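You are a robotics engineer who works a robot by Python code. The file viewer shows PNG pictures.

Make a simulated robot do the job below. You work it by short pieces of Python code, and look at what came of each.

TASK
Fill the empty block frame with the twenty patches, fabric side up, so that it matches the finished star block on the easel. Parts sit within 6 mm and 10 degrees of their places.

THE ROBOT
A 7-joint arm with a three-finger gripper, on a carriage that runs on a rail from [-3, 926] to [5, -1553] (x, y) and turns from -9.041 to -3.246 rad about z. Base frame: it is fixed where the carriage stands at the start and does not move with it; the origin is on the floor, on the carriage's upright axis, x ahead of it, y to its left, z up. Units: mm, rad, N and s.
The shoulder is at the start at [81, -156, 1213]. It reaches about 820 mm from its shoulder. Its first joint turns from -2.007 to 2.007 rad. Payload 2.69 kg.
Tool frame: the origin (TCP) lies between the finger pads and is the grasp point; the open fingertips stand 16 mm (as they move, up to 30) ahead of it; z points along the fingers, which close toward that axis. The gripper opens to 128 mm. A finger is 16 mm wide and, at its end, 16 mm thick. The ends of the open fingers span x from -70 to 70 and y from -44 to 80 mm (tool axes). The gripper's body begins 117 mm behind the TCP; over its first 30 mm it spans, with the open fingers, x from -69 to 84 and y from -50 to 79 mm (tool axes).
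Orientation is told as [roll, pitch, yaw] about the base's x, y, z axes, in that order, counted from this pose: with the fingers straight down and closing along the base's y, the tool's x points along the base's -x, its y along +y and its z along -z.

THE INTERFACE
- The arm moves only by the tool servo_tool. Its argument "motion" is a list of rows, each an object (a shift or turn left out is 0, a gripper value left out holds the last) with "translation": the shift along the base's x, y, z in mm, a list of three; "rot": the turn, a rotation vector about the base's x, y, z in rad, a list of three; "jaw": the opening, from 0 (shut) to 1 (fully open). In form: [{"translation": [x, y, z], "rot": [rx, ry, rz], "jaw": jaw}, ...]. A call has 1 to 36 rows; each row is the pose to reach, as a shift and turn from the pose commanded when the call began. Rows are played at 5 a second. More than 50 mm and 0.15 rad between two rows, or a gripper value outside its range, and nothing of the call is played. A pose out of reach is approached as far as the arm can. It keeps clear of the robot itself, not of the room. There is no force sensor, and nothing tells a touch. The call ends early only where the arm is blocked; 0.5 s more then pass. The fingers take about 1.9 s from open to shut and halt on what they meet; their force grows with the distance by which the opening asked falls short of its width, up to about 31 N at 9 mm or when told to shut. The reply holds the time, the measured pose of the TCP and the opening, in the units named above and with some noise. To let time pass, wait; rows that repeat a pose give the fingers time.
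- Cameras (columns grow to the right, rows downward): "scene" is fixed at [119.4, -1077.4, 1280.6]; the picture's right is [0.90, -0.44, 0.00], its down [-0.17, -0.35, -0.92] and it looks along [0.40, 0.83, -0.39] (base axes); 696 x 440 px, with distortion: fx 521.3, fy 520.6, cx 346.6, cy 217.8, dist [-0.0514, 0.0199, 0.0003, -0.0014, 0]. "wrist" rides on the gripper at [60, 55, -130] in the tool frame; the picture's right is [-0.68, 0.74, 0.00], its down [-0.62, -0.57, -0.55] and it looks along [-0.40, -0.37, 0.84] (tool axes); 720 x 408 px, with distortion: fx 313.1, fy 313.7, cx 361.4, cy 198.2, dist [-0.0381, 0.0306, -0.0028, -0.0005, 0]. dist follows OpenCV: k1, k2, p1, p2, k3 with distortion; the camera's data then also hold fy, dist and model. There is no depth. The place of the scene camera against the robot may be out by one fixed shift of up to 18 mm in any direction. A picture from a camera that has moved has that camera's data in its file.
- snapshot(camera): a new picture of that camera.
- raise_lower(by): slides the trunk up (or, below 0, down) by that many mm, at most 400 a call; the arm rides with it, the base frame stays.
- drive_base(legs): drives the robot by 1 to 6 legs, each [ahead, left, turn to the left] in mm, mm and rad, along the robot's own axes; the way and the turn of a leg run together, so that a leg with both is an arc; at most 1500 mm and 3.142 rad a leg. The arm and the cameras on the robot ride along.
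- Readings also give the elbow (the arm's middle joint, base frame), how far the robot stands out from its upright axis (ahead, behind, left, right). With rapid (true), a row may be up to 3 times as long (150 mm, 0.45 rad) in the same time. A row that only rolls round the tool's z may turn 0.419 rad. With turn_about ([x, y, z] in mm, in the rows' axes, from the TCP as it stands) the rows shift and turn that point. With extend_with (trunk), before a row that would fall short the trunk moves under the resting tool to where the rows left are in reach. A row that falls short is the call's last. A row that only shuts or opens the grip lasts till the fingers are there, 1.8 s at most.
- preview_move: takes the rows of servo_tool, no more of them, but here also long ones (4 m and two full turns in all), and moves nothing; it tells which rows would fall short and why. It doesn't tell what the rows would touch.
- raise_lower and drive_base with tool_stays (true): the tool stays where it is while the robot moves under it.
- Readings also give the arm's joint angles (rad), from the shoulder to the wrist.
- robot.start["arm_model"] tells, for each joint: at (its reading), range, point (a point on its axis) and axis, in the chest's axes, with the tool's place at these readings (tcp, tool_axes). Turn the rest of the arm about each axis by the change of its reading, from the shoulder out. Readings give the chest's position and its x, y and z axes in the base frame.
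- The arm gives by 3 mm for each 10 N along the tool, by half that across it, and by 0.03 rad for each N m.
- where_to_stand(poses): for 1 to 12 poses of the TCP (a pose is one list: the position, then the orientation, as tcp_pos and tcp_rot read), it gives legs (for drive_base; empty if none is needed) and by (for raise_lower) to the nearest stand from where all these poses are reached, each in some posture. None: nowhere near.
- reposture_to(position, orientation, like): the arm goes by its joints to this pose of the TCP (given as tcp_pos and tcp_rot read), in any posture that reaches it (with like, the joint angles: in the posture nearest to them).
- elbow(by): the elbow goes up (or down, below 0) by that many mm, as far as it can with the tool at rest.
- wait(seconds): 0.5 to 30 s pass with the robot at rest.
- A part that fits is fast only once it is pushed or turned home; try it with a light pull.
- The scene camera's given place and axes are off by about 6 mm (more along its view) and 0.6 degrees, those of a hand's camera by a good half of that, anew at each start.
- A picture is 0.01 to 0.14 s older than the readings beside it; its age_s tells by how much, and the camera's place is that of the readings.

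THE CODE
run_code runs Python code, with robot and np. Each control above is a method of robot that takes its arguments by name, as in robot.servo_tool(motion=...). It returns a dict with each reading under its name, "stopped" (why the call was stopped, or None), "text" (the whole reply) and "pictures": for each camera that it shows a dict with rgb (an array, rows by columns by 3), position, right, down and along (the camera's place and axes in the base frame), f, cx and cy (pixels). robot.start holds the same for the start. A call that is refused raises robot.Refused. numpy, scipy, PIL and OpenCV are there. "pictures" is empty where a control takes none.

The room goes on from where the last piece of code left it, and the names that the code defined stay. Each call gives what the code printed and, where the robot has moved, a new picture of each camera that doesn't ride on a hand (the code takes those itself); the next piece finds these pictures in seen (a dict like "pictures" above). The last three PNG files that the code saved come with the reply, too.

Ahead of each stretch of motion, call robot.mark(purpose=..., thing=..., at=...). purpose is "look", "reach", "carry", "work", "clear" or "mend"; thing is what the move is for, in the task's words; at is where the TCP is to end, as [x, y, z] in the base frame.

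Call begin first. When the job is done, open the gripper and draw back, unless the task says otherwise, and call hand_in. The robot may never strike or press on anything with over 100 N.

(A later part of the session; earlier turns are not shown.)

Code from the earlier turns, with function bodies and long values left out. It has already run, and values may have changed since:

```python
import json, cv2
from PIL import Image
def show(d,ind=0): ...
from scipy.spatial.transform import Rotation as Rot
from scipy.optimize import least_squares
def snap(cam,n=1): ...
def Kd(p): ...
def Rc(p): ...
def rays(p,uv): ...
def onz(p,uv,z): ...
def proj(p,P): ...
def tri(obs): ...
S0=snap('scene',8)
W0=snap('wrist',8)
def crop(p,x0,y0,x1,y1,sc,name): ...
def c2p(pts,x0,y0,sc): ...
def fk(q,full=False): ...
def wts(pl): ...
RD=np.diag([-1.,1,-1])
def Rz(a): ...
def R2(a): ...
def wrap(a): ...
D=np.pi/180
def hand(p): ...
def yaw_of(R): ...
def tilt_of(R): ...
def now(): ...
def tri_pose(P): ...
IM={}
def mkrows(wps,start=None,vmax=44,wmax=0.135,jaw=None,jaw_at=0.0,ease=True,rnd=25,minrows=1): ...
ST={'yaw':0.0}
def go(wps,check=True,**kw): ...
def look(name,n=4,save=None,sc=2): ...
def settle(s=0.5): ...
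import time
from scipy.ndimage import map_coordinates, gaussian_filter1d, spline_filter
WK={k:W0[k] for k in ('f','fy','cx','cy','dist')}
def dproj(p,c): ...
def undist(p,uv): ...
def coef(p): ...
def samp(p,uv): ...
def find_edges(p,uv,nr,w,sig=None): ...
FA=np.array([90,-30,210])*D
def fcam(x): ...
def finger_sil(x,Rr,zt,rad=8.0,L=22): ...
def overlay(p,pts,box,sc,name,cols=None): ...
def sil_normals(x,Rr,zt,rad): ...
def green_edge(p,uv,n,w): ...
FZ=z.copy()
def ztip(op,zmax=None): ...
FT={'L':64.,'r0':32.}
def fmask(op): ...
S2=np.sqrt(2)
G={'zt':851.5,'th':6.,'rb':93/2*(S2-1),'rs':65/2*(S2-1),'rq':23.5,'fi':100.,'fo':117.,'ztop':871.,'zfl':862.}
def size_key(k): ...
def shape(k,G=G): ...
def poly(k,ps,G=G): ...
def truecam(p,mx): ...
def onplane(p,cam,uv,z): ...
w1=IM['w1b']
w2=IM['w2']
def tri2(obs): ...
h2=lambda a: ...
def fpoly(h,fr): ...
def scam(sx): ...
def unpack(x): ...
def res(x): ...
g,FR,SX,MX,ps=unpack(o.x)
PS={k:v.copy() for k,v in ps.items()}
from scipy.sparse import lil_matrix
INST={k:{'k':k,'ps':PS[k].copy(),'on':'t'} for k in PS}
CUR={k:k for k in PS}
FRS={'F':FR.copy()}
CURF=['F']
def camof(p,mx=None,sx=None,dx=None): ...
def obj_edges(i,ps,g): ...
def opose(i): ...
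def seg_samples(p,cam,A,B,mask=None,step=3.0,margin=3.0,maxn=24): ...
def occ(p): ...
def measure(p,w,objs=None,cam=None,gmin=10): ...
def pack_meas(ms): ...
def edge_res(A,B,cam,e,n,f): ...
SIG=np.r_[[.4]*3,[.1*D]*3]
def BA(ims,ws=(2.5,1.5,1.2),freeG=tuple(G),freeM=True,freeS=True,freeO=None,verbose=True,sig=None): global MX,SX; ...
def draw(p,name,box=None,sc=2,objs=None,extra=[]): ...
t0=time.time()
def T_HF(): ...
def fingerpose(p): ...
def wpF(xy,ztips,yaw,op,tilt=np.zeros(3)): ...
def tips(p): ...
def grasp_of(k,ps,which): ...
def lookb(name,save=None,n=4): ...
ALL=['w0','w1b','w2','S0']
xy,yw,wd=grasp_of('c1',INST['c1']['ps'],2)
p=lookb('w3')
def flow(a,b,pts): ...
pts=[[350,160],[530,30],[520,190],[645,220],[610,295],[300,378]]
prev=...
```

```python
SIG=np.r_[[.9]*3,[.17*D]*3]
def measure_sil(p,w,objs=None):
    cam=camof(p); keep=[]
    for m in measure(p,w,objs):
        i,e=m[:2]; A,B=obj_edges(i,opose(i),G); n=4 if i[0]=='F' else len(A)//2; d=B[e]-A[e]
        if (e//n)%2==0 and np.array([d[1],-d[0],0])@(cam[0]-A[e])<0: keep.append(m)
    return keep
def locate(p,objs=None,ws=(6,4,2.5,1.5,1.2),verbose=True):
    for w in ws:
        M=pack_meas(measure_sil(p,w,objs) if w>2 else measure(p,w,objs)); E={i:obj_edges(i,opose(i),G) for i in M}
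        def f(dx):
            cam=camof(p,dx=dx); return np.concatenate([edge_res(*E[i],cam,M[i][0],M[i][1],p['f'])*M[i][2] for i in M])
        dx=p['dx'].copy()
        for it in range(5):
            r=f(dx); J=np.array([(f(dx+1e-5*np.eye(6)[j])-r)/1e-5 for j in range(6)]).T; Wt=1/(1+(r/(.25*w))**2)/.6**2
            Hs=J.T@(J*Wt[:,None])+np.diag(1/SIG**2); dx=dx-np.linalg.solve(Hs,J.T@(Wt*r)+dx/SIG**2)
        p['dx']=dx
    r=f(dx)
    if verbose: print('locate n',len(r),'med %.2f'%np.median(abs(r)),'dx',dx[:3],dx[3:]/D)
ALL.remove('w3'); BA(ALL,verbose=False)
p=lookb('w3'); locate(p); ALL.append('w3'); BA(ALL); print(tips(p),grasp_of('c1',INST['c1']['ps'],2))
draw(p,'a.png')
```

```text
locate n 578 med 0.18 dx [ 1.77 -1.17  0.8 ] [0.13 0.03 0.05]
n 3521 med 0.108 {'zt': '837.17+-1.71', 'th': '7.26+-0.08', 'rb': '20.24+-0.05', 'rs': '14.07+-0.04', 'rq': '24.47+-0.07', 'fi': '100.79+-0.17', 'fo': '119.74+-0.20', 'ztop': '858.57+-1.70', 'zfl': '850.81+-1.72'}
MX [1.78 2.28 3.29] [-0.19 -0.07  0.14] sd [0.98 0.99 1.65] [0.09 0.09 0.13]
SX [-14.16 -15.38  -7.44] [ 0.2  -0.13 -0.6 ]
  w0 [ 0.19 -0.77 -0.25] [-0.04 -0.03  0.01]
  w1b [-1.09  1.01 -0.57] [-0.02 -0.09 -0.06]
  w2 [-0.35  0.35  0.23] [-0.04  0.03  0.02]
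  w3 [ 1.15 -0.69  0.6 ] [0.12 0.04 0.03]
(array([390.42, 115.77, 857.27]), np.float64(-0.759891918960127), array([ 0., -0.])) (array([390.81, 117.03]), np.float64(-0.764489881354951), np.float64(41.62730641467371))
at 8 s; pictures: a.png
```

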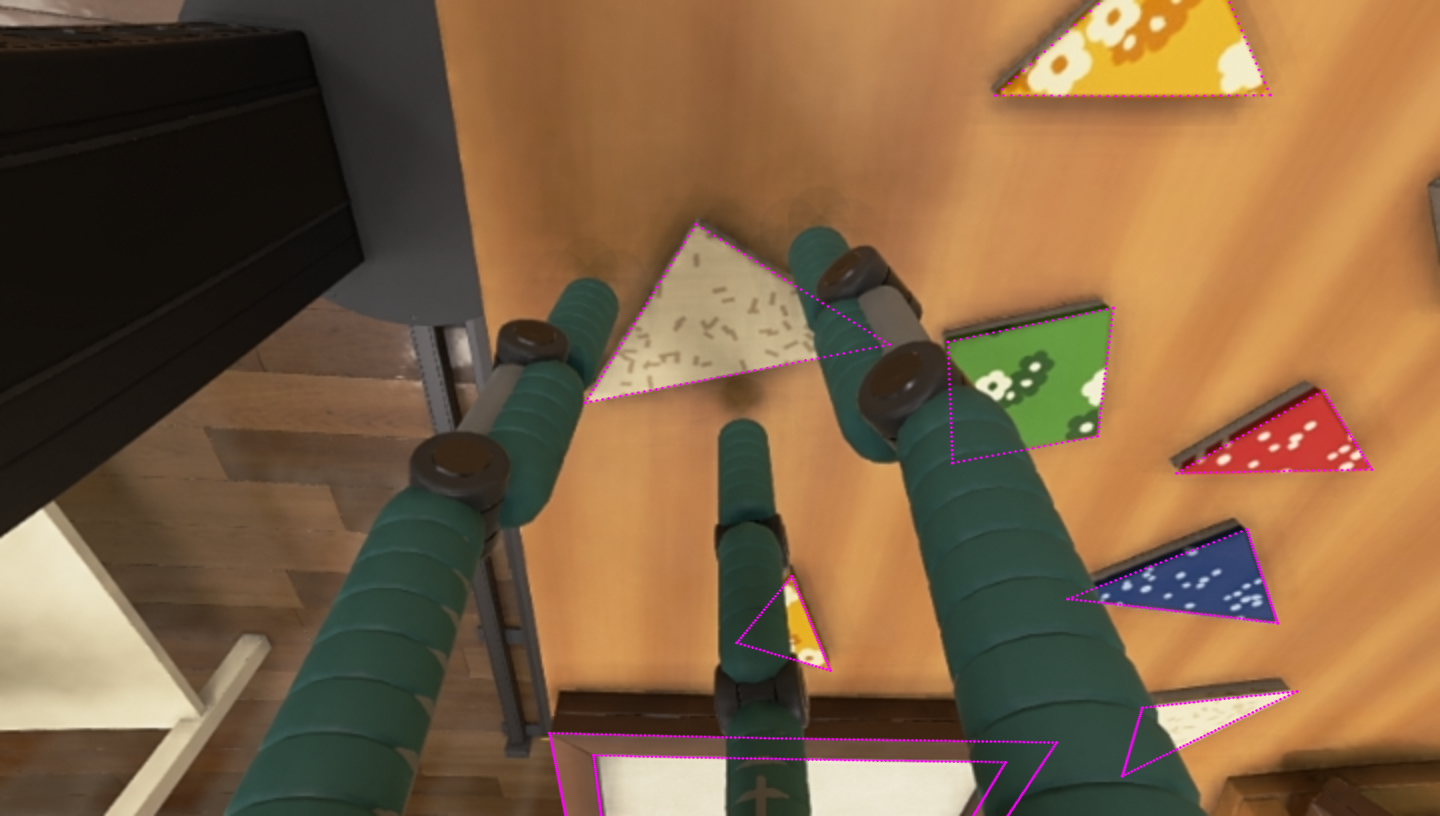

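```python
def belief(p):
    h,R=p['_h'] if '_h' in p else hand(p); ST['bel']=(h+p['dx'][:3],Rot.from_rotvec(p['dx'][3:]).as_matrix()@R)
def wp_pose(w): return np.array(w[0],float),Rot.from_rotvec(w[2] if len(w)>2 else np.zeros(3)).as_matrix()@Rz(w[1])@RD
def seq(parts,check=True,quiet=False,**skw):
    """parts: ('move',wps,kw) | ('jaw',opening) | ('hold',n); one servo call, relative to the believed pose"""
    p0,R0=ST['bel']; cur=(p0,R0); rows=[]; y_keep=ST['yaw']
    last=lambda:{k:v for k,v in (rows[-1] if rows else {'translation':[0,0,0],'rot':[0,0,0]}).items() if k!='jaw'}
    try:
        for pt in parts:
            if pt[0]=='move':
                kw=dict(pt[2]) if len(pt)>2 else {}
                if 'op' in kw: kw['jaw']=kw.pop('op')/128
                rs,end=mkrows(pt[1],start=cur,**kw)
                for r in rs:
                    r['translation']=[float(v) for v in np.array(r['translation'])+cur[0]-p0]
                    r['rot']=[float(v) for v in Rot.from_matrix(Rot.from_rotvec(r['rot']).as_matrix()@cur[1]@R0.T).as_rotvec()]
                rows+=rs; cur=wp_pose(pt[1][-1]); ST['yaw']=end[3]
            elif pt[0]=='jaw': rows.append(dict(last(),jaw=float(pt[1]/128)))
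            elif pt[0]=='hold': rows+=[last() for _ in range(pt[1])]
        if len(rows)>36: raise RuntimeError('too many rows %d'%len(rows))
        if check:
            pv=robot.preview_move(motion=rows)['text']
            if 'every row is in reach' not in pv: raise RuntimeError(pv)
    except Exception:
        ST['yaw']=y_keep; raise
    r=robot.servo_tool(motion=rows,**skw); ST['r']=r; ST['bel']=cur
    if r['stopped']: ST['bel']=now()
    print('t',r['t'],'n',len(rows),'tcp',r['tcp_pos'],'d',np.array(r['tcp_pos'])-cur[0],'rot',np.array(r['tcp_rot'])/D,'open',r['opening'],'q',np.array(r['joint angles']),r['stopped'] or '')
    if r['stopped']: raise RuntimeError(r['text'])
    return r
def rest(s=0.5): ST['r']=robot.wait(seconds=s)
belief(IM['w3'])
xy,yw,wd=grasp_of('c1',INST['c1']['ps'],2)
seq([('move',[wpF(xy,G['zt']+2.5,yw,wd)],dict(minrows=3)),('jaw',wd-5),('hold',2)])
p=lookb('w4'); locate(p,[i for i in p['inst'] if i!='c1']); print(tips(p),xy,G['zt'])
draw(p,'a.png'); draw(p,'b.png',(260,90,480,260),7)
crop(snap('scene',4),195,160,285,215,14,'c.png')
```

```text
t 10.2 n 6 tcp [391.8, 118.5, 871.4] d [0.44 3.45 2.58] rot [  0.    -0.11 -43.95] open 41.0 q [ 0.83 -1.63  0.95  2.04 -0.06  0.18  1.53] 
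locate n 530 med 0.14 dx [-0.23 -2.17 -0.14] [ 0.09 -0.05  0.01]
(array([390.93, 117.71, 840.69]), np.float64(-0.7685427873265906), array([-0.,  0.])) [390.81 117.03] 837.1681708020955
at 10 s; pictures: scene, a.png, b.png, c.png
```

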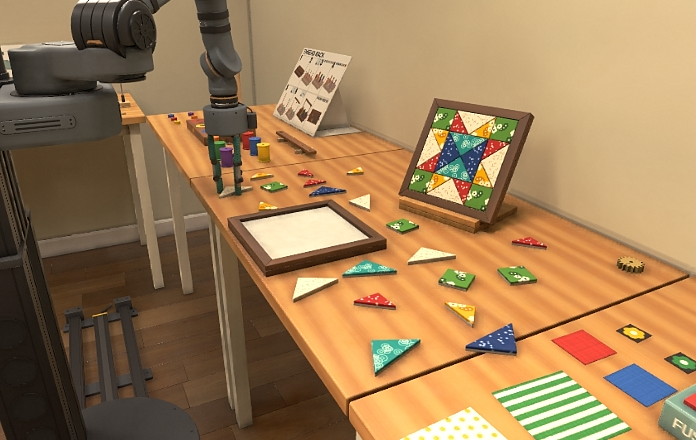

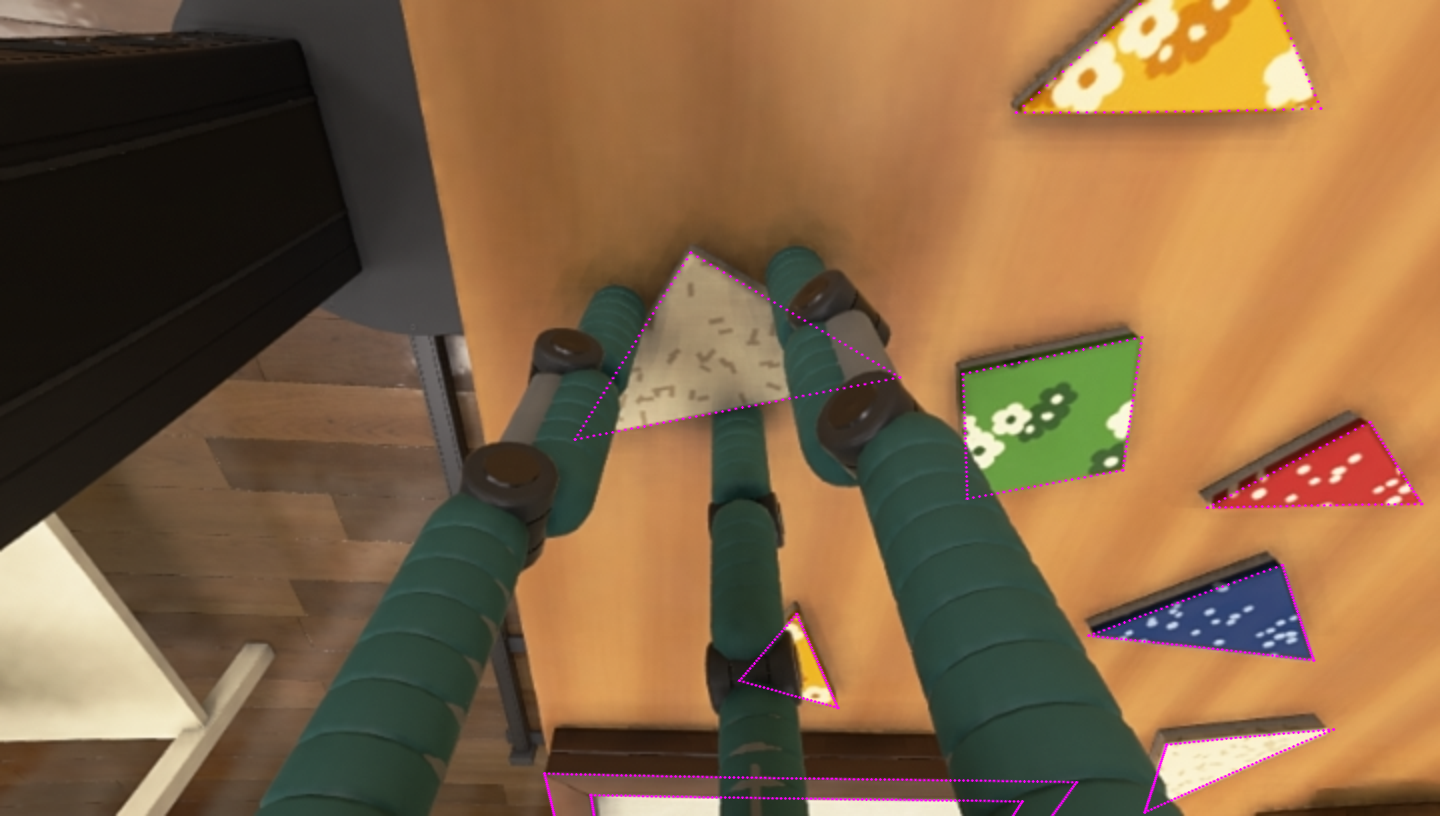

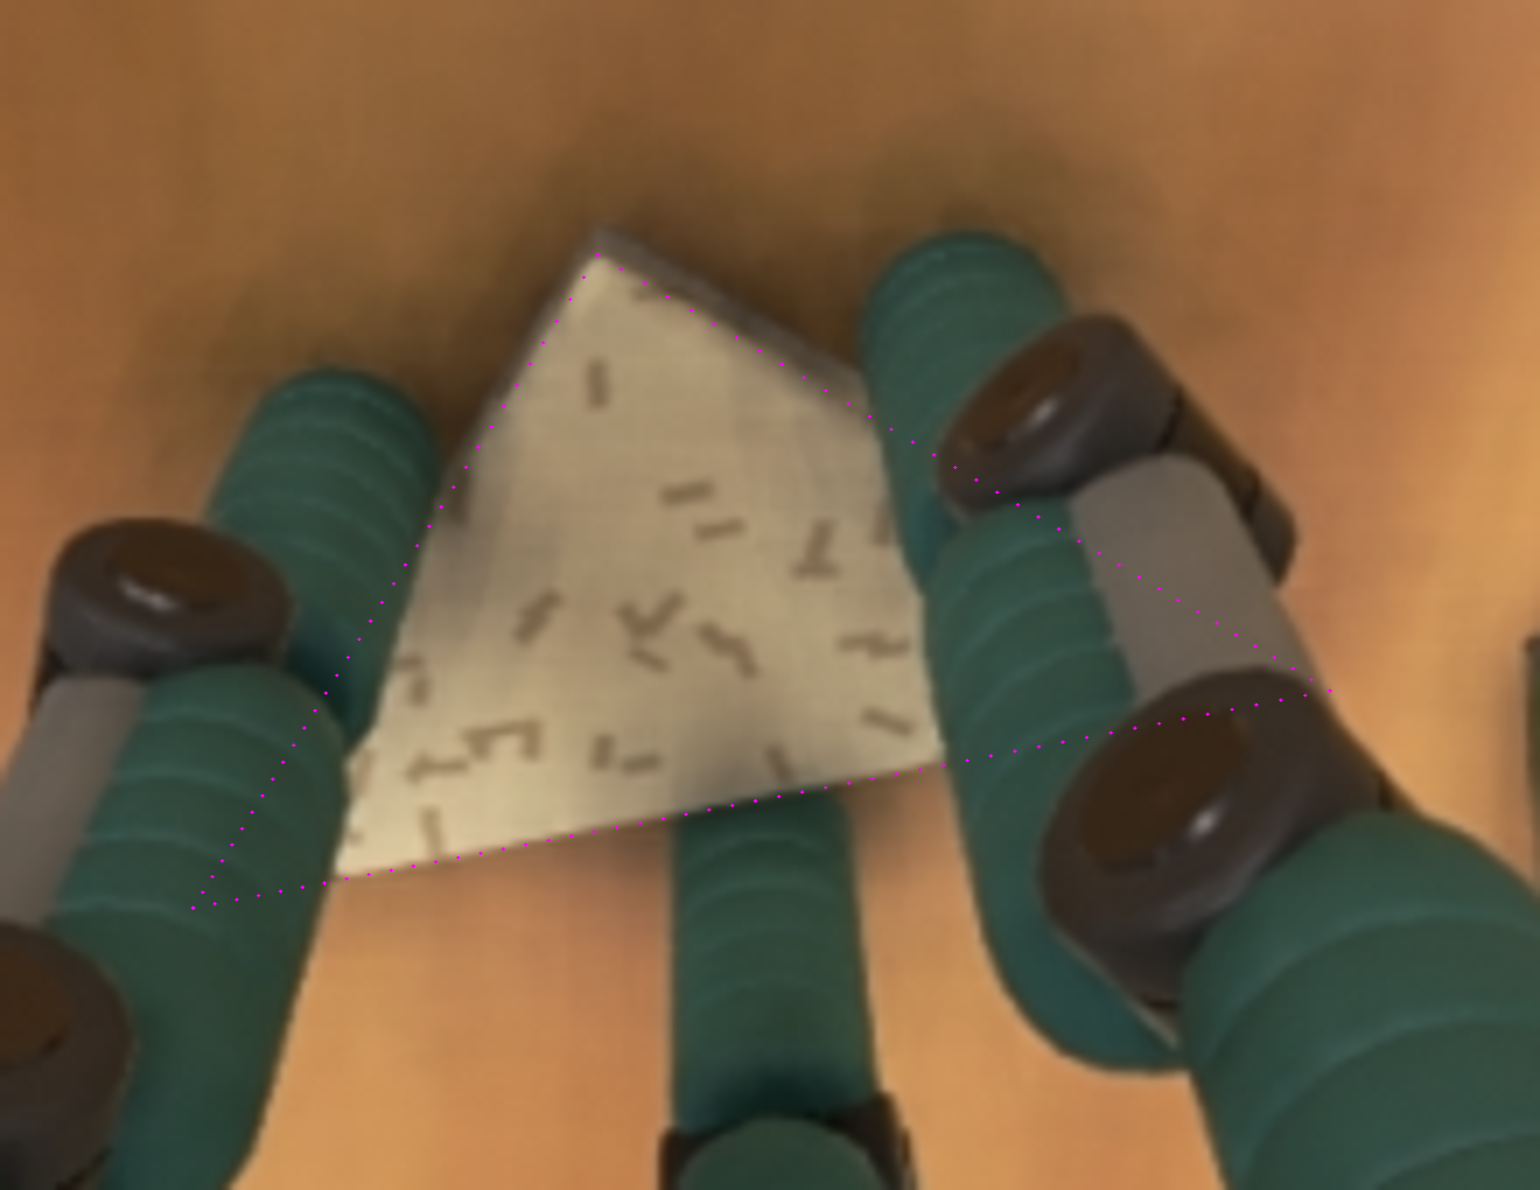

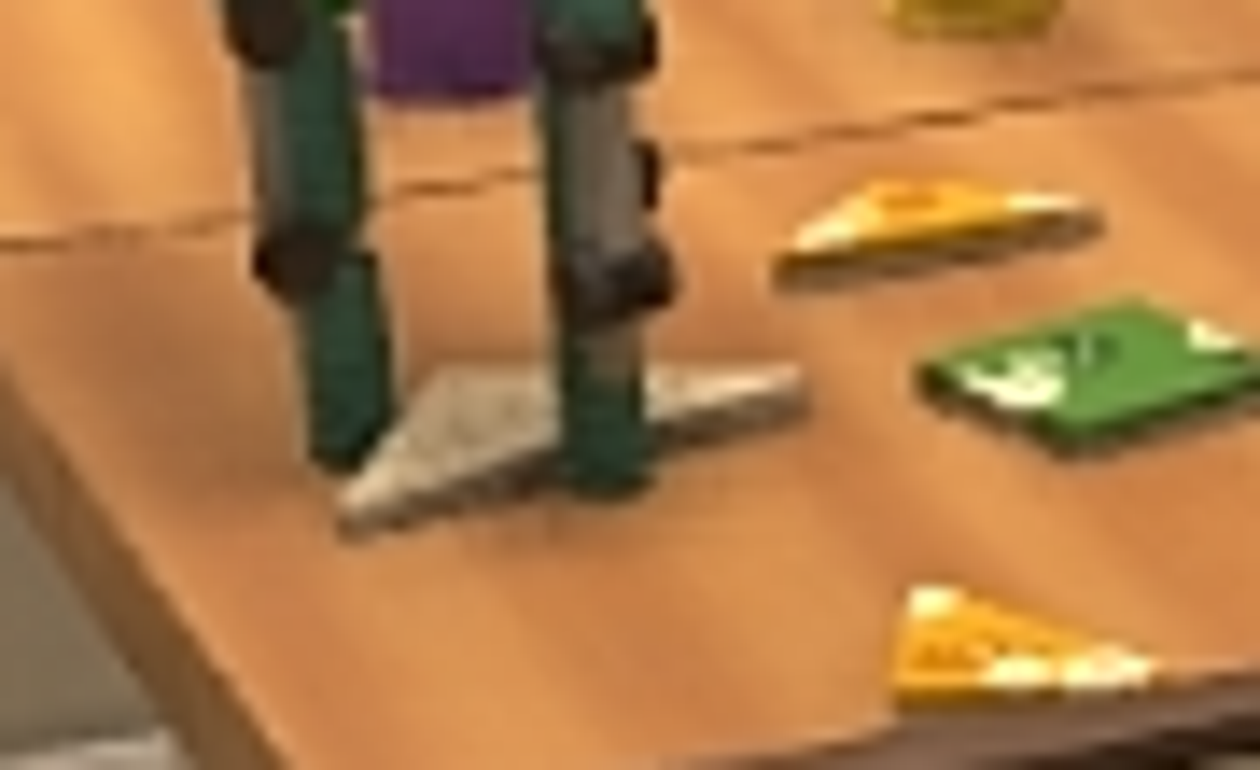

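```python
def fit_obj(p,i,ws=(2.5,1.5,1.2),prior=(2,2,3*D)):
    ps=opose(i); p0=ps.copy(); cam=camof(p); pr=np.array(prior,float)
    for w in ws:
        M=pack_meas(measure(p,w,[i]))[i]
        f=lambda x:edge_res(*obj_edges(i,x,G),cam,M[0],M[1],p['f'])*M[2]
        x=ps.copy()
        for it in range(5):
            r=f(x); J=np.array([(f(x+1e-5*np.eye(3)[j])-r)/1e-5 for j in range(3)]).T; Wt=1/(1+(r/(.25*w))**2)/.6**2
            Hs=J.T@(J*Wt[:,None])+np.diag(1/pr**2); x=x-np.linalg.solve(Hs,J.T@(Wt*r)+(x-p0)/pr**2)
        ps[:]=x
    sd=np.sqrt(np.diag(np.linalg.inv(Hs))); print('fit',i,'moved',x[:2]-p0[:2],'%.2f deg'%((x[2]-p0[2])/D),'n',len(r),'med %.2f'%np.median(abs(r)),'sd',sd[:2],'%.2f'%(sd[2]/D))
def newinst(k,ps,on):
    n=1
    while '%s_%d'%(k,n) in INST:n+=1
    i='%s_%d'%(k,n); INST[i]={'k':k,'ps':np.array(ps,float),'on':on}; CUR[k]=i; return i
HELD={}
def hold_from(p,k):
    i=CUR[k]; c,R=camof(p); ps=opose(i); P=np.r_[ps[:2],(G['zt'] if INST[i]['on']=='t' else G['zfl'])+G['th']]
    HELD.clear(); HELD.update(k=k,t=R.T@(P-c),R=R.T@Rz(ps[2]),img=p,under=tips(p)[0][2]-(P[2]-G['th'])); CUR[k]=None
    print('patch bottom is %.2f under the fingertips'%HELD['under'])
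def held_pose(p):
    c,R=camof(p); Rp=R@HELD['R']; return c+R@HELD['t'],np.arctan2(Rp[1,0]-Rp[0,1],Rp[0,0]+Rp[1,1]),Rp[:2,2]
def held_mask(grow=3):
    V=shape(HELD['k']); P=np.vstack([np.c_[V,np.full(len(V),z)] for z in (0,-G['th'])])@HELD['R'].T+HELD['t']
    m=np.zeros((408,720),np.uint8); cv2.fillConvexPoly(m,cv2.convexHull(dproj(WK,P).round().astype(np.int32)),1)
    return cv2.dilate(m,np.ones((2*grow+1,)*2,np.uint8))
def held_poly(p):
    c,R=camof(p); V=shape(HELD['k']); return (np.c_[V,np.zeros(len(V))]@HELD['R'].T+HELD['t'])@R.T+c
def wpP(ps,zbot,near=None):
    """hand waypoint that puts the held patch level at pose ps with its bottom at zbot"""
    Rcam=Rz(ps[2])@HELD['R'].T; c=np.r_[ps[:2],zbot+G['th']]-Rcam@HELD['t']; t,Rm=fcam(MX); RH=Rcam@Rm.T
    near=ST['yaw'] if near is None else near; y=near+wrap(yaw_of(RH)-near)
    return (c-RH@t,y,Rot.from_matrix(RH@(Rz(y)@RD).T).as_rotvec())
def f2w(ps): fr=FRS[CURF[0]]; return np.r_[fr[:2]+R2(fr[2])@ps[:2],ps[2]+fr[2]]
def w2f(ps): fr=FRS[CURF[0]]; return np.r_[R2(-fr[2])@(ps[:2]-fr[:2]),wrap(ps[2]-fr[2])]
def fmt(ps): return '(%.2f, %.2f, %.2f deg)'%(ps[0],ps[1],ps[2]/D)
SIDE={'top':0,'left':90*D,'bottom':180*D,'right':-90*D}
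def cream_slot(side,gap):
    a=SIDE[side]; return np.r_[R2(a)@[G['fi']-gap-G['rb'],0],wrap(a+np.pi)]
def bel_wp(dz=0):
    h,R=ST['bel']; y=ST['yaw']+wrap(yaw_of(R)-ST['yaw']); return (h+[0,0,dz],y,Rot.from_matrix(R@(Rz(y)@RD).T).as_rotvec())
p=IM['w4']; i=newinst('c1',INST['c1']['ps'],'t'); p['inst']=[j if j!='c1' else i for j in p['inst']]
fit_obj(p,i); belief(p); hold_from(p,'c1'); ALL.append('w4')
tg=f2w(cream_slot('right',2.0)); print(fmt(tg))
w=wpP(tg,G['ztop']+4); robot.mark(purpose='carry',thing='cream patch',at=[float(v) for v in w[0]-[0,0,7]])
seq([('move',[bel_wp(50),wpP(tg,G['ztop']+30),w],dict(rnd=30)),('hold',3)])
p=lookb('w5'); p['xmask']=held_mask(); locate(p); hp=held_pose(p); print(fmt(w2f(np.r_[hp[0][:2],hp[1]])),hp[0][2]-G['th']-G['ztop'],hp[2]/D,fmt(w2f(tg)))
print(flow(IM['w4'],p,[[345,145],[358,163],[352,180],[330,195]]))
draw(p,'a.png',extra=[held_poly(p)])
```

```text
fit c1_1 moved [-0.19  0.24] 0.01 deg n 54 med 0.10 sd [0.16 0.11] 0.36
patch bottom is 3.52 under the fingertips
(448.24, -289.15, 90.80 deg)
t 13.3 n 15 tcp [448.1, -287.2, 894.3] d [-0.6   3.09 -0.93] rot [ -0.06   0.06 -59.24] open 41.0 q [ 1.3  -0.92  0.95  1.82 -0.11  0.44  0.55] 
locate n 616 med 0.19 dx [-0.38 -2.23 -0.33] [-0.24 -0.08  0.05]
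(-1.70, -77.58, 90.18 deg) 1.9790736815451737 [0.02 0.15] (0.00, -78.55, 90.00 deg)
[[-0.12 -0.73]
 [-0.58  0.31]
 [ 0.2   0.13]
 [-0.15  0.93]]
at 13 s; pictures: scene, a.png
```

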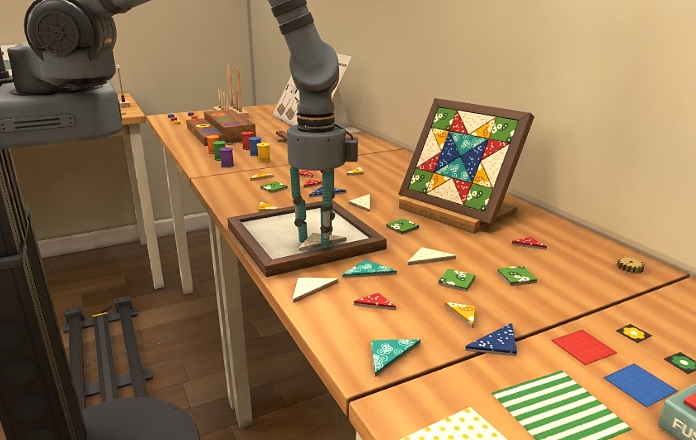

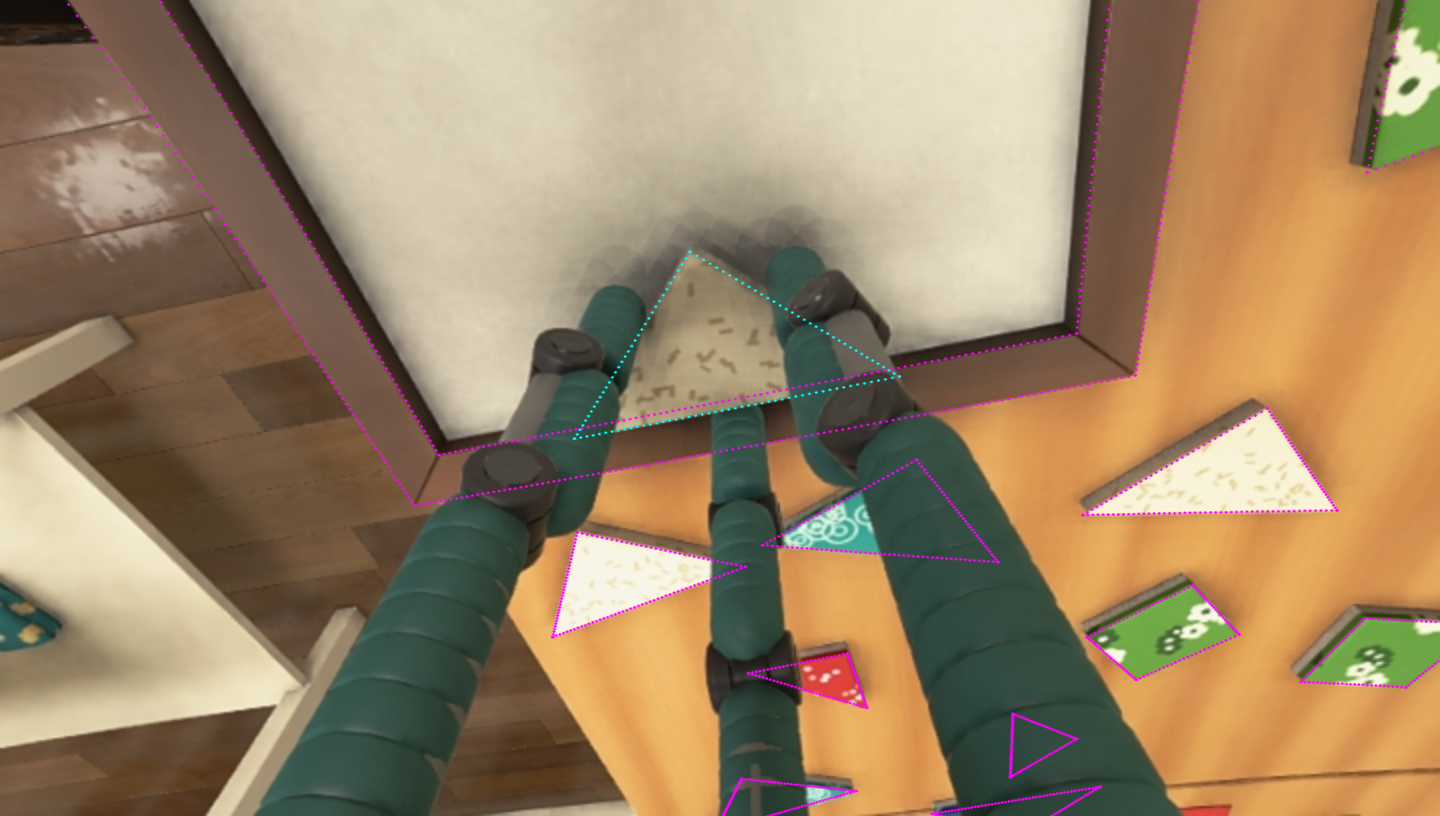

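```python
from scipy.ndimage import gaussian_filter
ALL.append('w5'); BA(ALL); print(fmt(FRS['F']))
def hp_img(p,s=3.0):
    key='_hp%g'%s
    if key not in p:
        g=np.log(p['rgb'].astype(np.float32)+15); p[key]=np.stack([gaussian_filter(g[...,c],.6)-gaussian_filter(g[...,c],s) for c in range(3)],-1)
    return p[key]
def slip(p,show=True):
    a=HELD['img']; m=(cv2.erode(held_mask(0),np.ones((9,9),np.uint8))>0)&(cv2.dilate(fmask(a['opening']),np.ones((5,5),np.uint8))==0)
    V=shape(HELD['k']); top=np.zeros((408,720),np.uint8); cv2.fillConvexPoly(top,dproj(WK,np.c_[V,0*V[:,0]]@HELD['R'].T+HELD['t']).round().astype(np.int32),1)
    m&=cv2.erode(top,np.ones((9,9),np.uint8))>0
    v,u=np.nonzero(m); A=hp_img(a)[v,u]; B=hp_img(p); c=np.array([u.mean(),v.mean()]); U=np.c_[u,v]-c
    def f(x):
        q=U@R2(x[2]).T+c+x[:2]; b=np.stack([map_coordinates(B[...,j],[q[:,1],q[:,0]],order=1) for j in range(3)],-1); return (b*x[3]-A).ravel()
    o=least_squares(f,[0.01,0.01,0.0001,1],diff_step=None,loss='soft_l1',f_scale=.03,x_scale=[1,1,.05,.3]); cc=np.corrcoef(f(o.x)+A.ravel(),A.ravel())[0,1]
    if show: print('slip px',o.x[:2],'%.2f deg'%(o.x[2]/D),'corr %.2f'%cc,'n',len(u))
    return o.x,cc
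slip(IM['w5'])
CUR['c1']='c1_1'; hold_from(IM['w4'],'c1')
def rep(p):
    hp=held_pose(p); ps=w2f(np.r_[hp[0][:2],hp[1]]); print('held in frame',fmt(ps),'bottom over rim %.2f'%(hp[0][2]-G['th']-G['ztop']),'tips over rim %.2f'%(tips(p)[0][2]-G['ztop']),'tilt',hp[2]/D); return ps
rep(IM['w5'])
draw(IM['w5'],'a.png',(0,0,720,270),2.5)
```

```text
n 4774 med 0.116 {'zt': '837.45+-1.68', 'th': '7.13+-0.06', 'rb': '20.28+-0.04', 'rs': '14.08+-0.03', 'rq': '24.50+-0.05', 'fi': '100.81+-0.14', 'fo': '119.55+-0.17', 'ztop': '858.80+-1.67', 'zfl': '850.53+-1.68'}
MX [0.57 2.   3.36] [-0.23 -0.08  0.08] sd [0.78 0.79 1.65] [0.07 0.07 0.1 ]
SX [-12.88 -13.3   -8.57] [ 0.21 -0.17 -0.59]
  w0 [ 0.4  -0.82 -0.76] [-0.02 -0.03  0.01]
  w1b [-1.36  1.34 -0.5 ] [ 0.01 -0.08 -0.07]
  w2 [-0.31  1.11  0.48] [-0.02  0.1   0.01]
  w3 [1.21 0.18 0.83] [0.11 0.1  0.01]
  w4 [-0.2  -1.28  0.14] [ 0.09  0.   -0.01]
  w5 [-0.06 -0.81 -0.18] [-0.14 -0.07  0.05]
(448.03, -210.32, 0.82 deg)
slip px [0.05 0.01] -0.01 deg corr 0.95 n 3275
patch bottom is 3.42 under the fingertips
held in frame (-1.81, -77.56, 90.21 deg) bottom over rim 1.91 tips over rim 5.33 tilt [-0.02  0.06]
at 13 s; pictures: a.png
```

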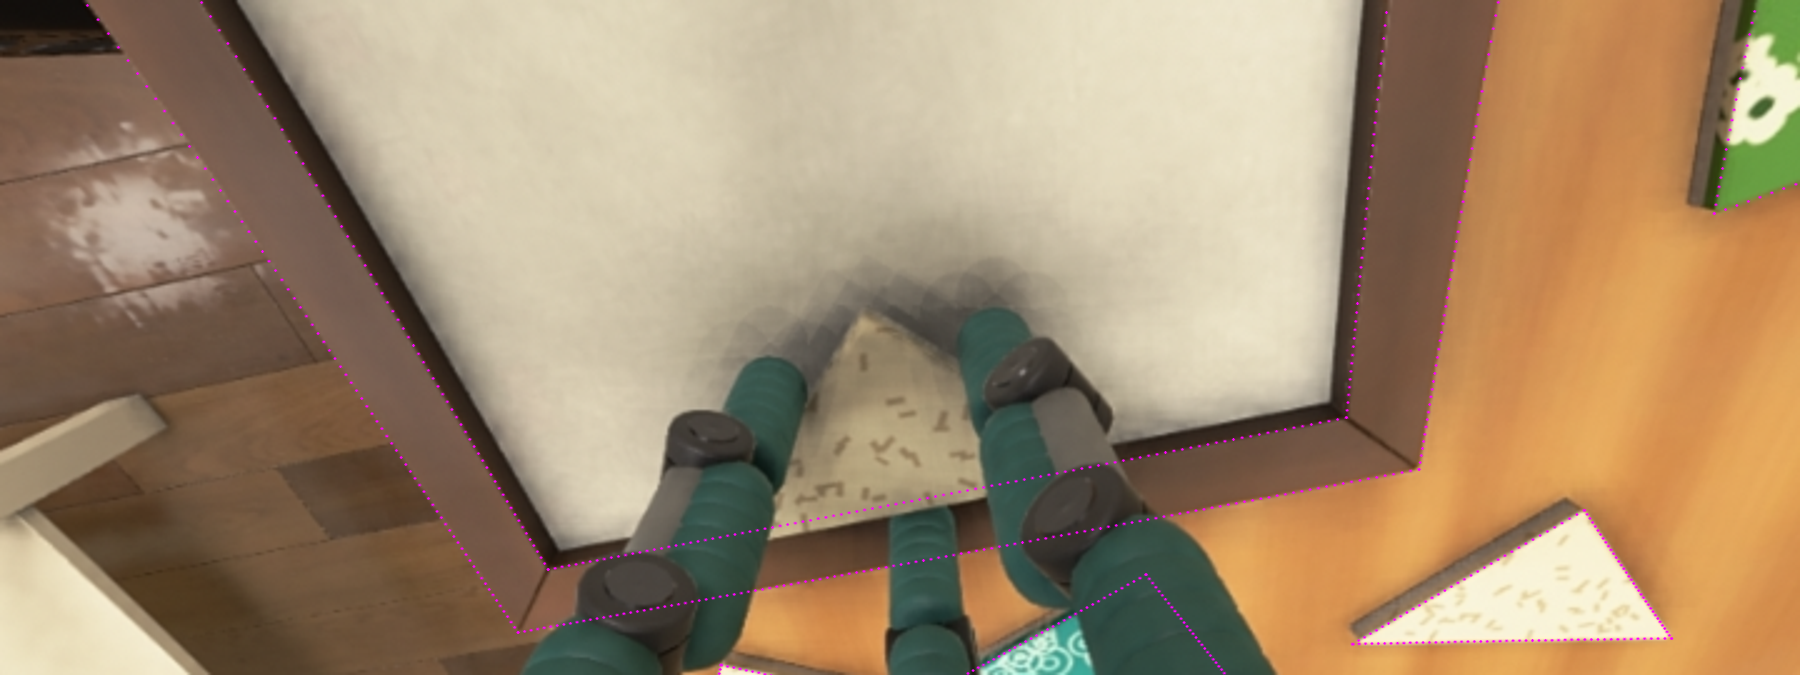

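```python
belief(IM['w5'])
zb=G['ztop']+0.8-HELD['under']
seq([('move',[wpP(f2w(cream_slot('right',1.8)),G['ztop']-1.0)]),('move',[wpP(f2w(cream_slot('right',0.5)),zb)]),('hold',3)])
p=lookb('w6'); p['xmask']=held_mask(); locate(p); slip(p); rep(p); print(fmt(cream_slot('right',.5)))
draw(p,'a.png',(150,60,600,270),4,extra=[held_poly(p)])
```

```text
t 14.4 n 5 tcp [450.7, -290.6, 891.4] d [ 1.53 -0.26  2.57] rot [ -0.17  -0.11 -59.76] open 41.0 q [ 1.29 -0.91  0.96  1.8  -0.12  0.44  0.55] 
locate n 648 med 0.12 dx [-0.23  0.35  0.98] [-0.16 -0.08  0.06]
slip px [0.06 0.02] -0.02 deg corr 0.95 n 3275
held in frame (0.55, -80.27, 89.70 deg) bottom over rim -0.37 tips over rim 3.05 tilt [-0.02  0.19]
(0.00, -80.03, 90.00 deg)
at 14 s; pictures: scene, a.png
```

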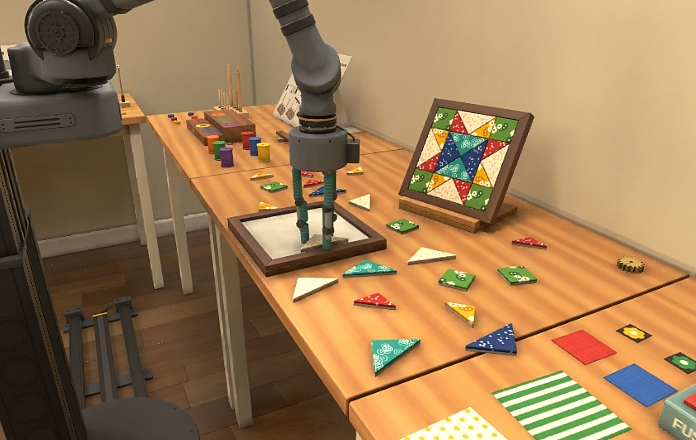

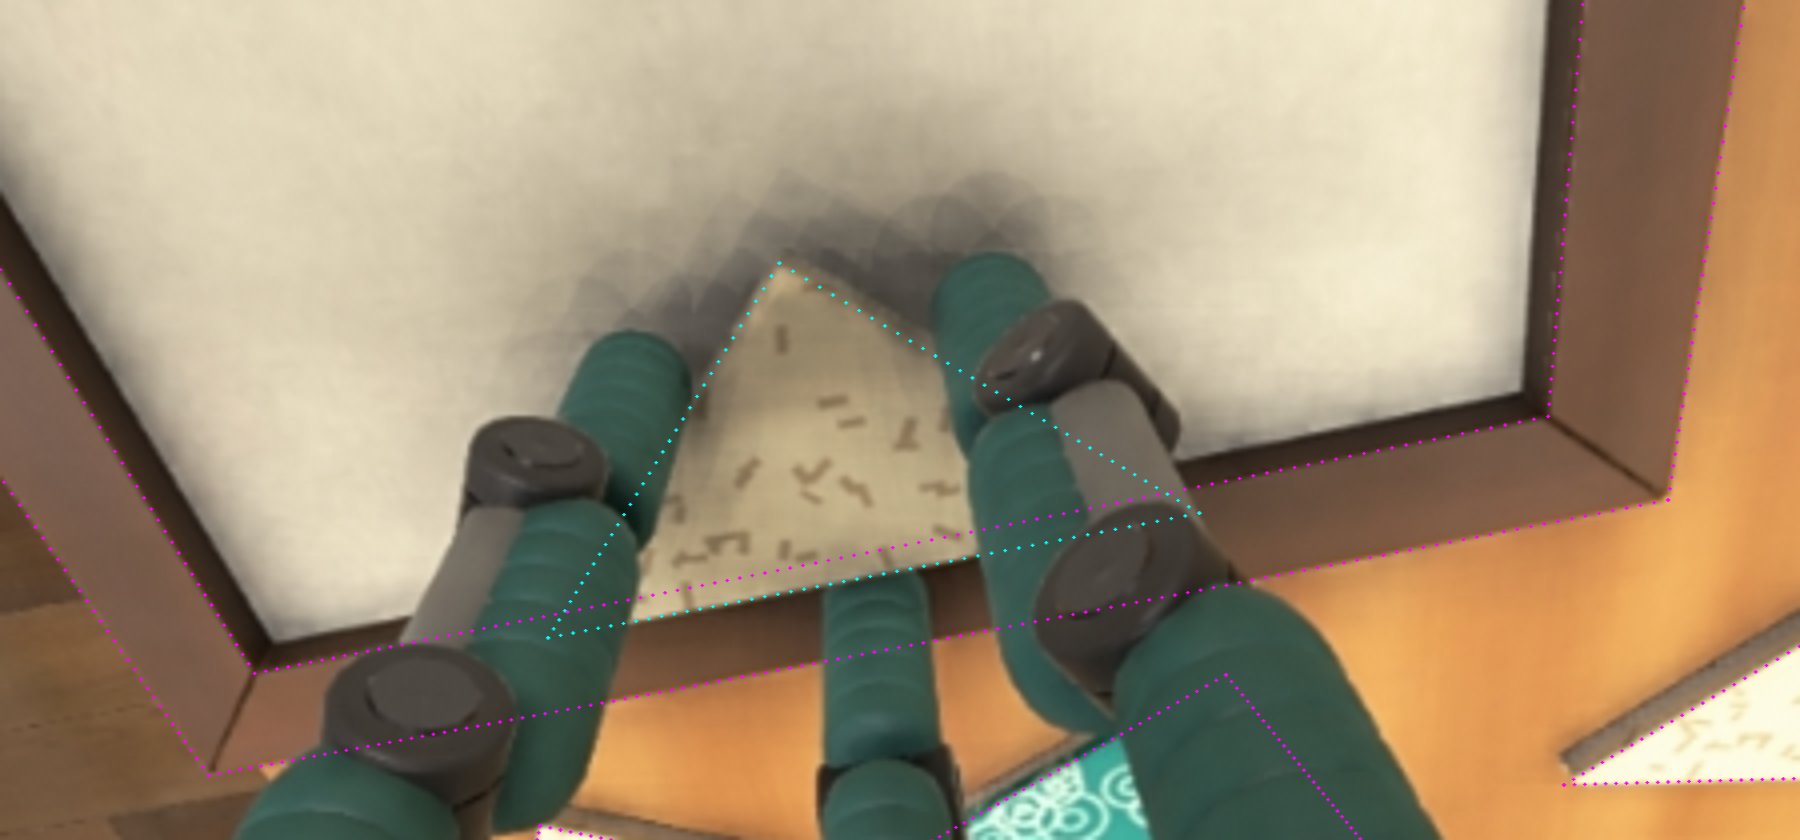

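```python
def sil2(x,Rr,zt,rad,rho):
    t,R=fcam(x); P=[]
    for a in FA:
        c=Rr*np.array([np.cos(a),np.sin(a)]); v=c-t[:2]; dist=np.linalg.norm(v); b=np.arctan2(v[1],v[0]); h=np.arcsin(rad/dist)+np.pi/2
        for sg in (-1,1):
            e=np.array([np.cos(b+sg*h),np.sin(b+sg*h)])
            for z in np.linspace(zt-24,zt-6,10): P.append([*(c+rad*e),z,*e,0])
        for an in np.linspace(b+h+.03,b+2*np.pi-h-.03,24):
            e=np.array([np.cos(an),np.sin(an),0]); q=np.r_[c,zt-rho]+(rad-rho)*e; n=e
            for _ in range(2):
                vv=q+rho*n-t; al=np.arctan2(-(vv@e),vv[2]); n=np.cos(al)*e+np.sin(al)*np.array([0,0,1.])
            P.append([*(q+rho*n),*n])
    P=np.array(P); uv=dproj(WK,(P[:,:3]-t)@R); C=(P[:,:3]-t)@R; N=P[:,3:]@R; n=N[:,:2]/np.linalg.norm(N[:,:2],axis=1)[:,None]
    return uv,n
sets=[(W0,72,0),(IM['w1b'],36,1),(IM['w2'],36,1),(IM['w3'],36,1),(IM['w5'],28.5,2)]
for rho0 in (0.5,2,3,4,5,6,8):
    z=np.r_[FZ[:6],16,29.2,29.2,7.9]; z[2]-=.73*rho0
    for it in range(3):
        M=[]
        for p,Rr,k in sets:
            uv,n=sil2(z[:6],Rr,z[6+k],z[9],rho0*z[9]/8); o=green_edge(p,uv,n,4); ok=~np.isnan(o); o=np.nan_to_num(o)
            if k==2: ok[88:]=False
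            o2,g=find_edges(p,uv+n*o[:,None],n,1.5); ok&=g>8; M.append((uv+n*(o+o2)[:,None],n,ok))
        def res(z):
            return np.r_[np.concatenate([((sil2(z[:6],Rr,z[6+k],z[9],rho0*z[9]/8)[0]-m)*n).sum(1)[ok] for (p,Rr,k),(m,n,ok) in zip(sets,M)]),(z[6]-16)*10,z[:3]/30]
        o=least_squares(res,z,loss='soft_l1',f_scale=.3,x_scale='jac'); z=o.x
    print(rho0,z[:3],z[3:6]/D,z[6:],len(o.fun),np.median(abs(o.fun)).round(3),round(o.cost,2))
    FT['fit%g'%rho0]=z.copy()
sc=snap('scene',6); crop(sc,285,205,355,265,18,'a.png'); crop(S0,135,60,170,95,30,'b.png')
```

```text
0.5 [0.02 1.18 2.82] [-0.23 -0.08  0.12] [16.   29.3  29.44  7.79] 432 0.173 16.0
2 [-0.28  1.31  1.77] [-0.19  0.02  0.16] [16.   29.42 29.57  7.82] 433 0.155 14.4
3 [-0.35  1.07  0.9 ] [-0.29  0.06  0.15] [16.   29.51 29.69  7.82] 450 0.158 16.23
4 [-0.72  1.4   0.22] [-0.18  0.18  0.19] [16.   29.6  29.79  7.84] 443 0.158 14.58
5 [-0.62  0.85 -0.73] [-0.39  0.17  0.16] [16.   29.7  29.92  7.86] 448 0.157 14.07
6 [-0.79  0.78 -1.55] [-0.43  0.24  0.17] [16.   29.8  30.03  7.87] 455 0.152 14.92
8 [-1.18  0.71 -3.16] [-0.47  0.38  0.19] [16.   29.99 30.27  7.88] 460 0.167 16.14
at 14 s; pictures: a.png, b.png
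```

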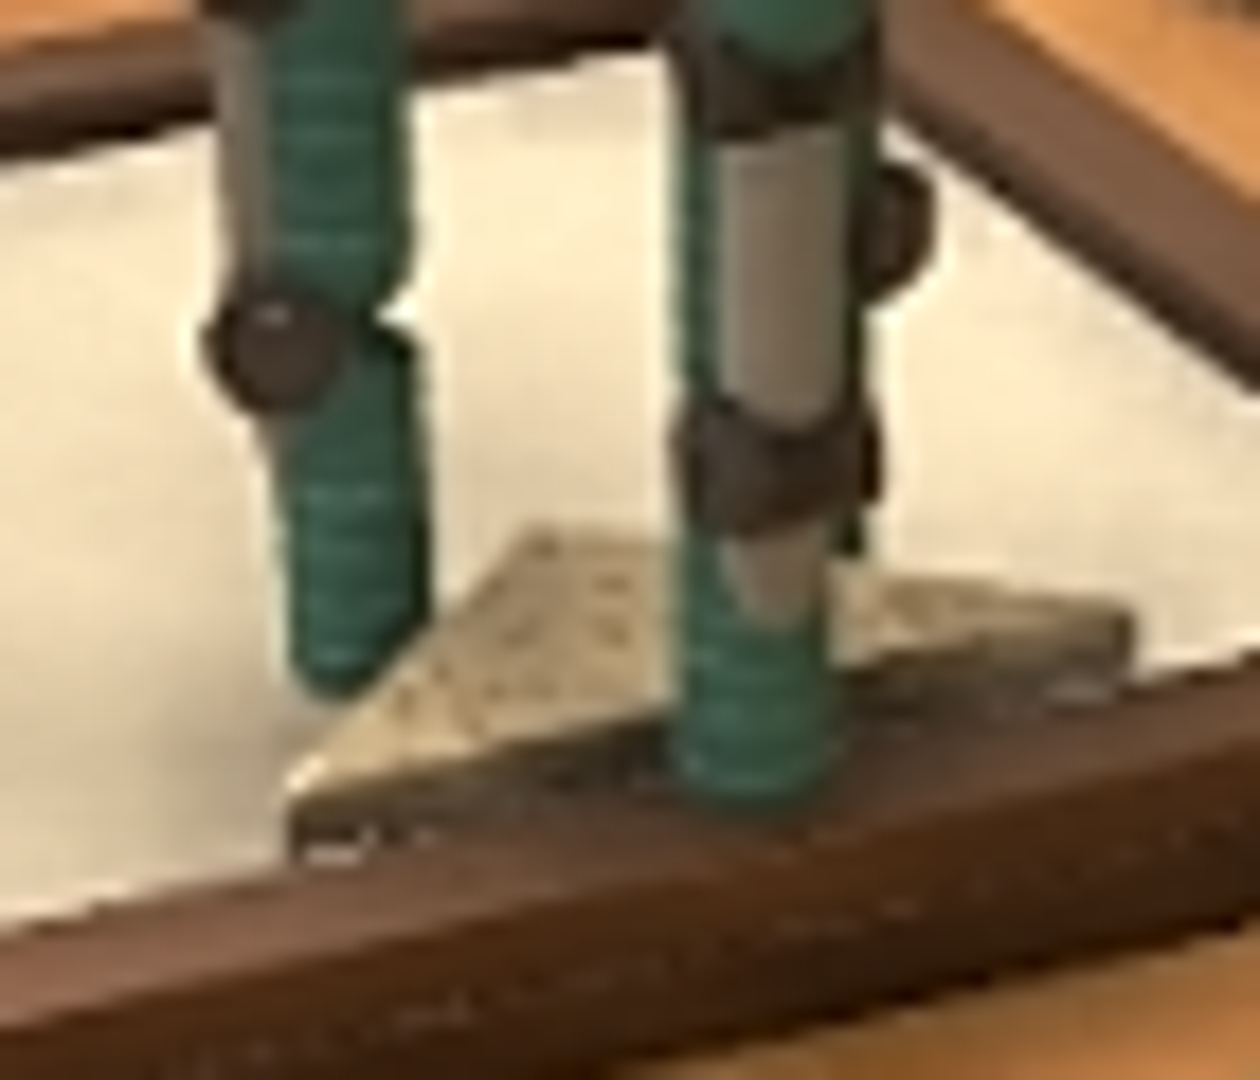

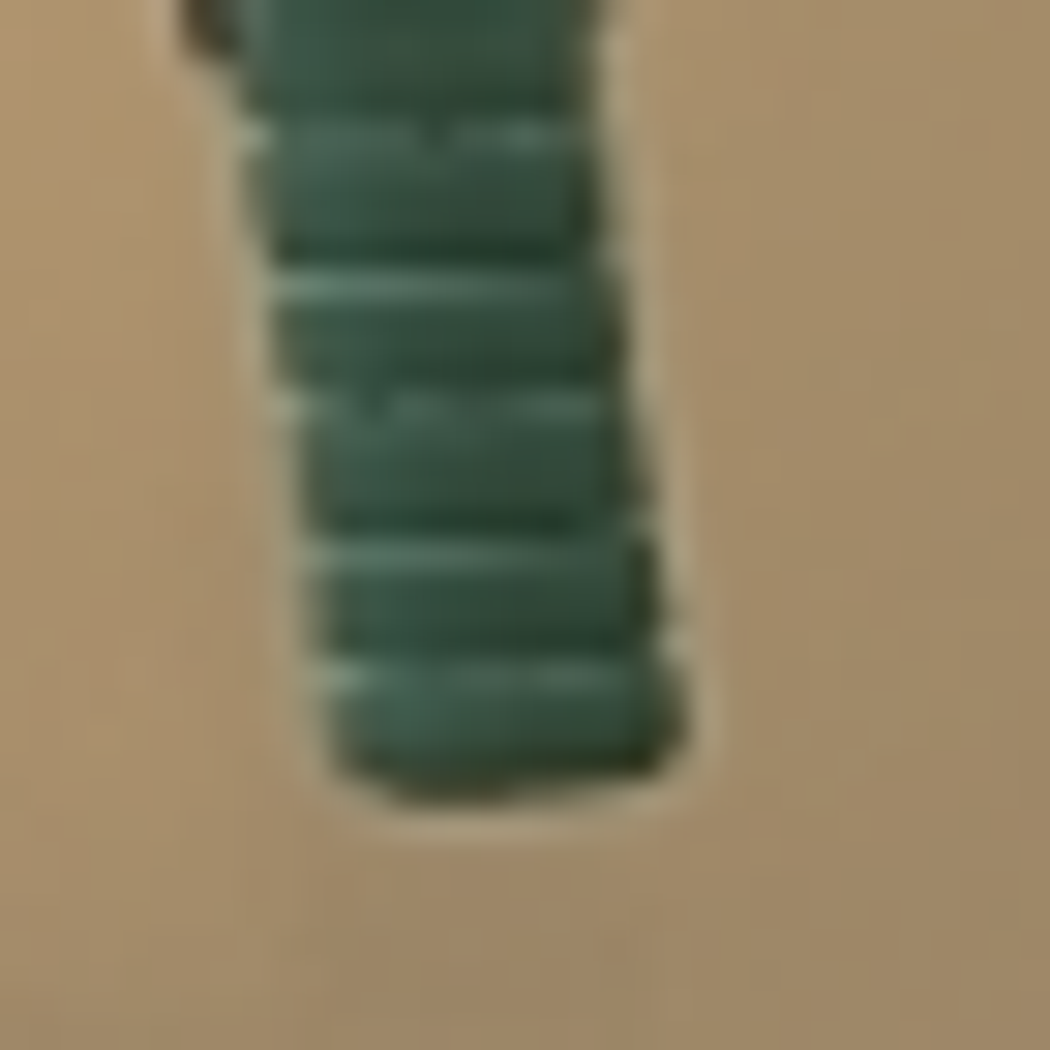

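```python
dz=FZ[2]-FT['fit3'][2]; FZ=np.r_[FT['fit3'][:6],16,29.51,7.82]; MX[2]-=dz; SX[2]+=dz
for k in ('zt','ztop','zfl'): G[k]+=dz
FT.update(L=69.5,r0=30.6); FT['z0']=29.72-FT['L']; _mc={}
ALL.append('w6'); BA(ALL,ws=(1.5,1.2))
CUR['c1']='c1_1'; hold_from(IM['w4'],'c1'); rep(IM['w6'])
belief(IM['w6']); ST['bel']=(ST['bel'][0]-[0,0,2.25],ST['bel'][1])
seq([('move',[wpP(f2w(cream_slot('right',0.7)),G['ztop']+0.7-HELD['under'])]),('hold',2)])
p=lookb('w7'); p['xmask']=held_mask(); locate(p); slip(p); rep(p); print(fmt(cream_slot('right',.7)))
```

```text
n 5463 med 0.115 {'zt': '839.63+-1.67', 'th': '7.10+-0.05', 'rb': '20.32+-0.04', 'rs': '14.10+-0.03', 'rq': '24.54+-0.05', 'fi': '100.89+-0.13', 'fo': '119.54+-0.16', 'ztop': '861.02+-1.67', 'zfl': '852.62+-1.67'}
MX [0.56 2.02 0.86] [-0.24 -0.07  0.07] sd [0.71 0.72 1.65] [0.07 0.07 0.1 ]
SX [-12.81 -13.18  -6.5 ] [ 0.21 -0.17 -0.6 ]
  w1b [-1.32  1.24 -0.56] [ 0.02 -0.07 -0.06]
  w2 [-0.22  1.14  0.44] [-0.01  0.13  0.  ]
  w3 [1.26 0.26 0.72] [0.12 0.11 0.01]
  w4 [-0.17 -1.18  0.01] [ 0.1   0.01 -0.01]
  w5 [-0.03 -0.86 -0.42] [-0.11 -0.06  0.03]
  w6 [-0.19  0.3   0.73] [-0.13 -0.07  0.04]
patch bottom is 0.86 under the fingertips
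held in frame (0.50, -80.41, 89.59 deg) bottom over rim -0.53 tips over rim 0.33 tilt [-0.02  0.17]
t 15.1 n 3 tcp [450.6, -290.8, 891.7] d [ 1.35 -0.74  0.5 ] rot [  0.34   0.23 -59.24] open 41.0 q [ 1.3  -0.91  0.95  1.8  -0.09  0.45  0.52] 
locate n 652 med 0.09 dx [-0.74  1.38  0.18] [-0.05 -0.02 -0.07]
slip px [0.07 0.02] -0.00 deg corr 0.94 n 3210
held in frame (0.43, -80.39, 90.11 deg) bottom over rim -0.23 tips over rim 0.64 tilt [-0.21 -0.24]
(0.00, -79.86, 90.00 deg)
at 15 s; pictures: scene
```

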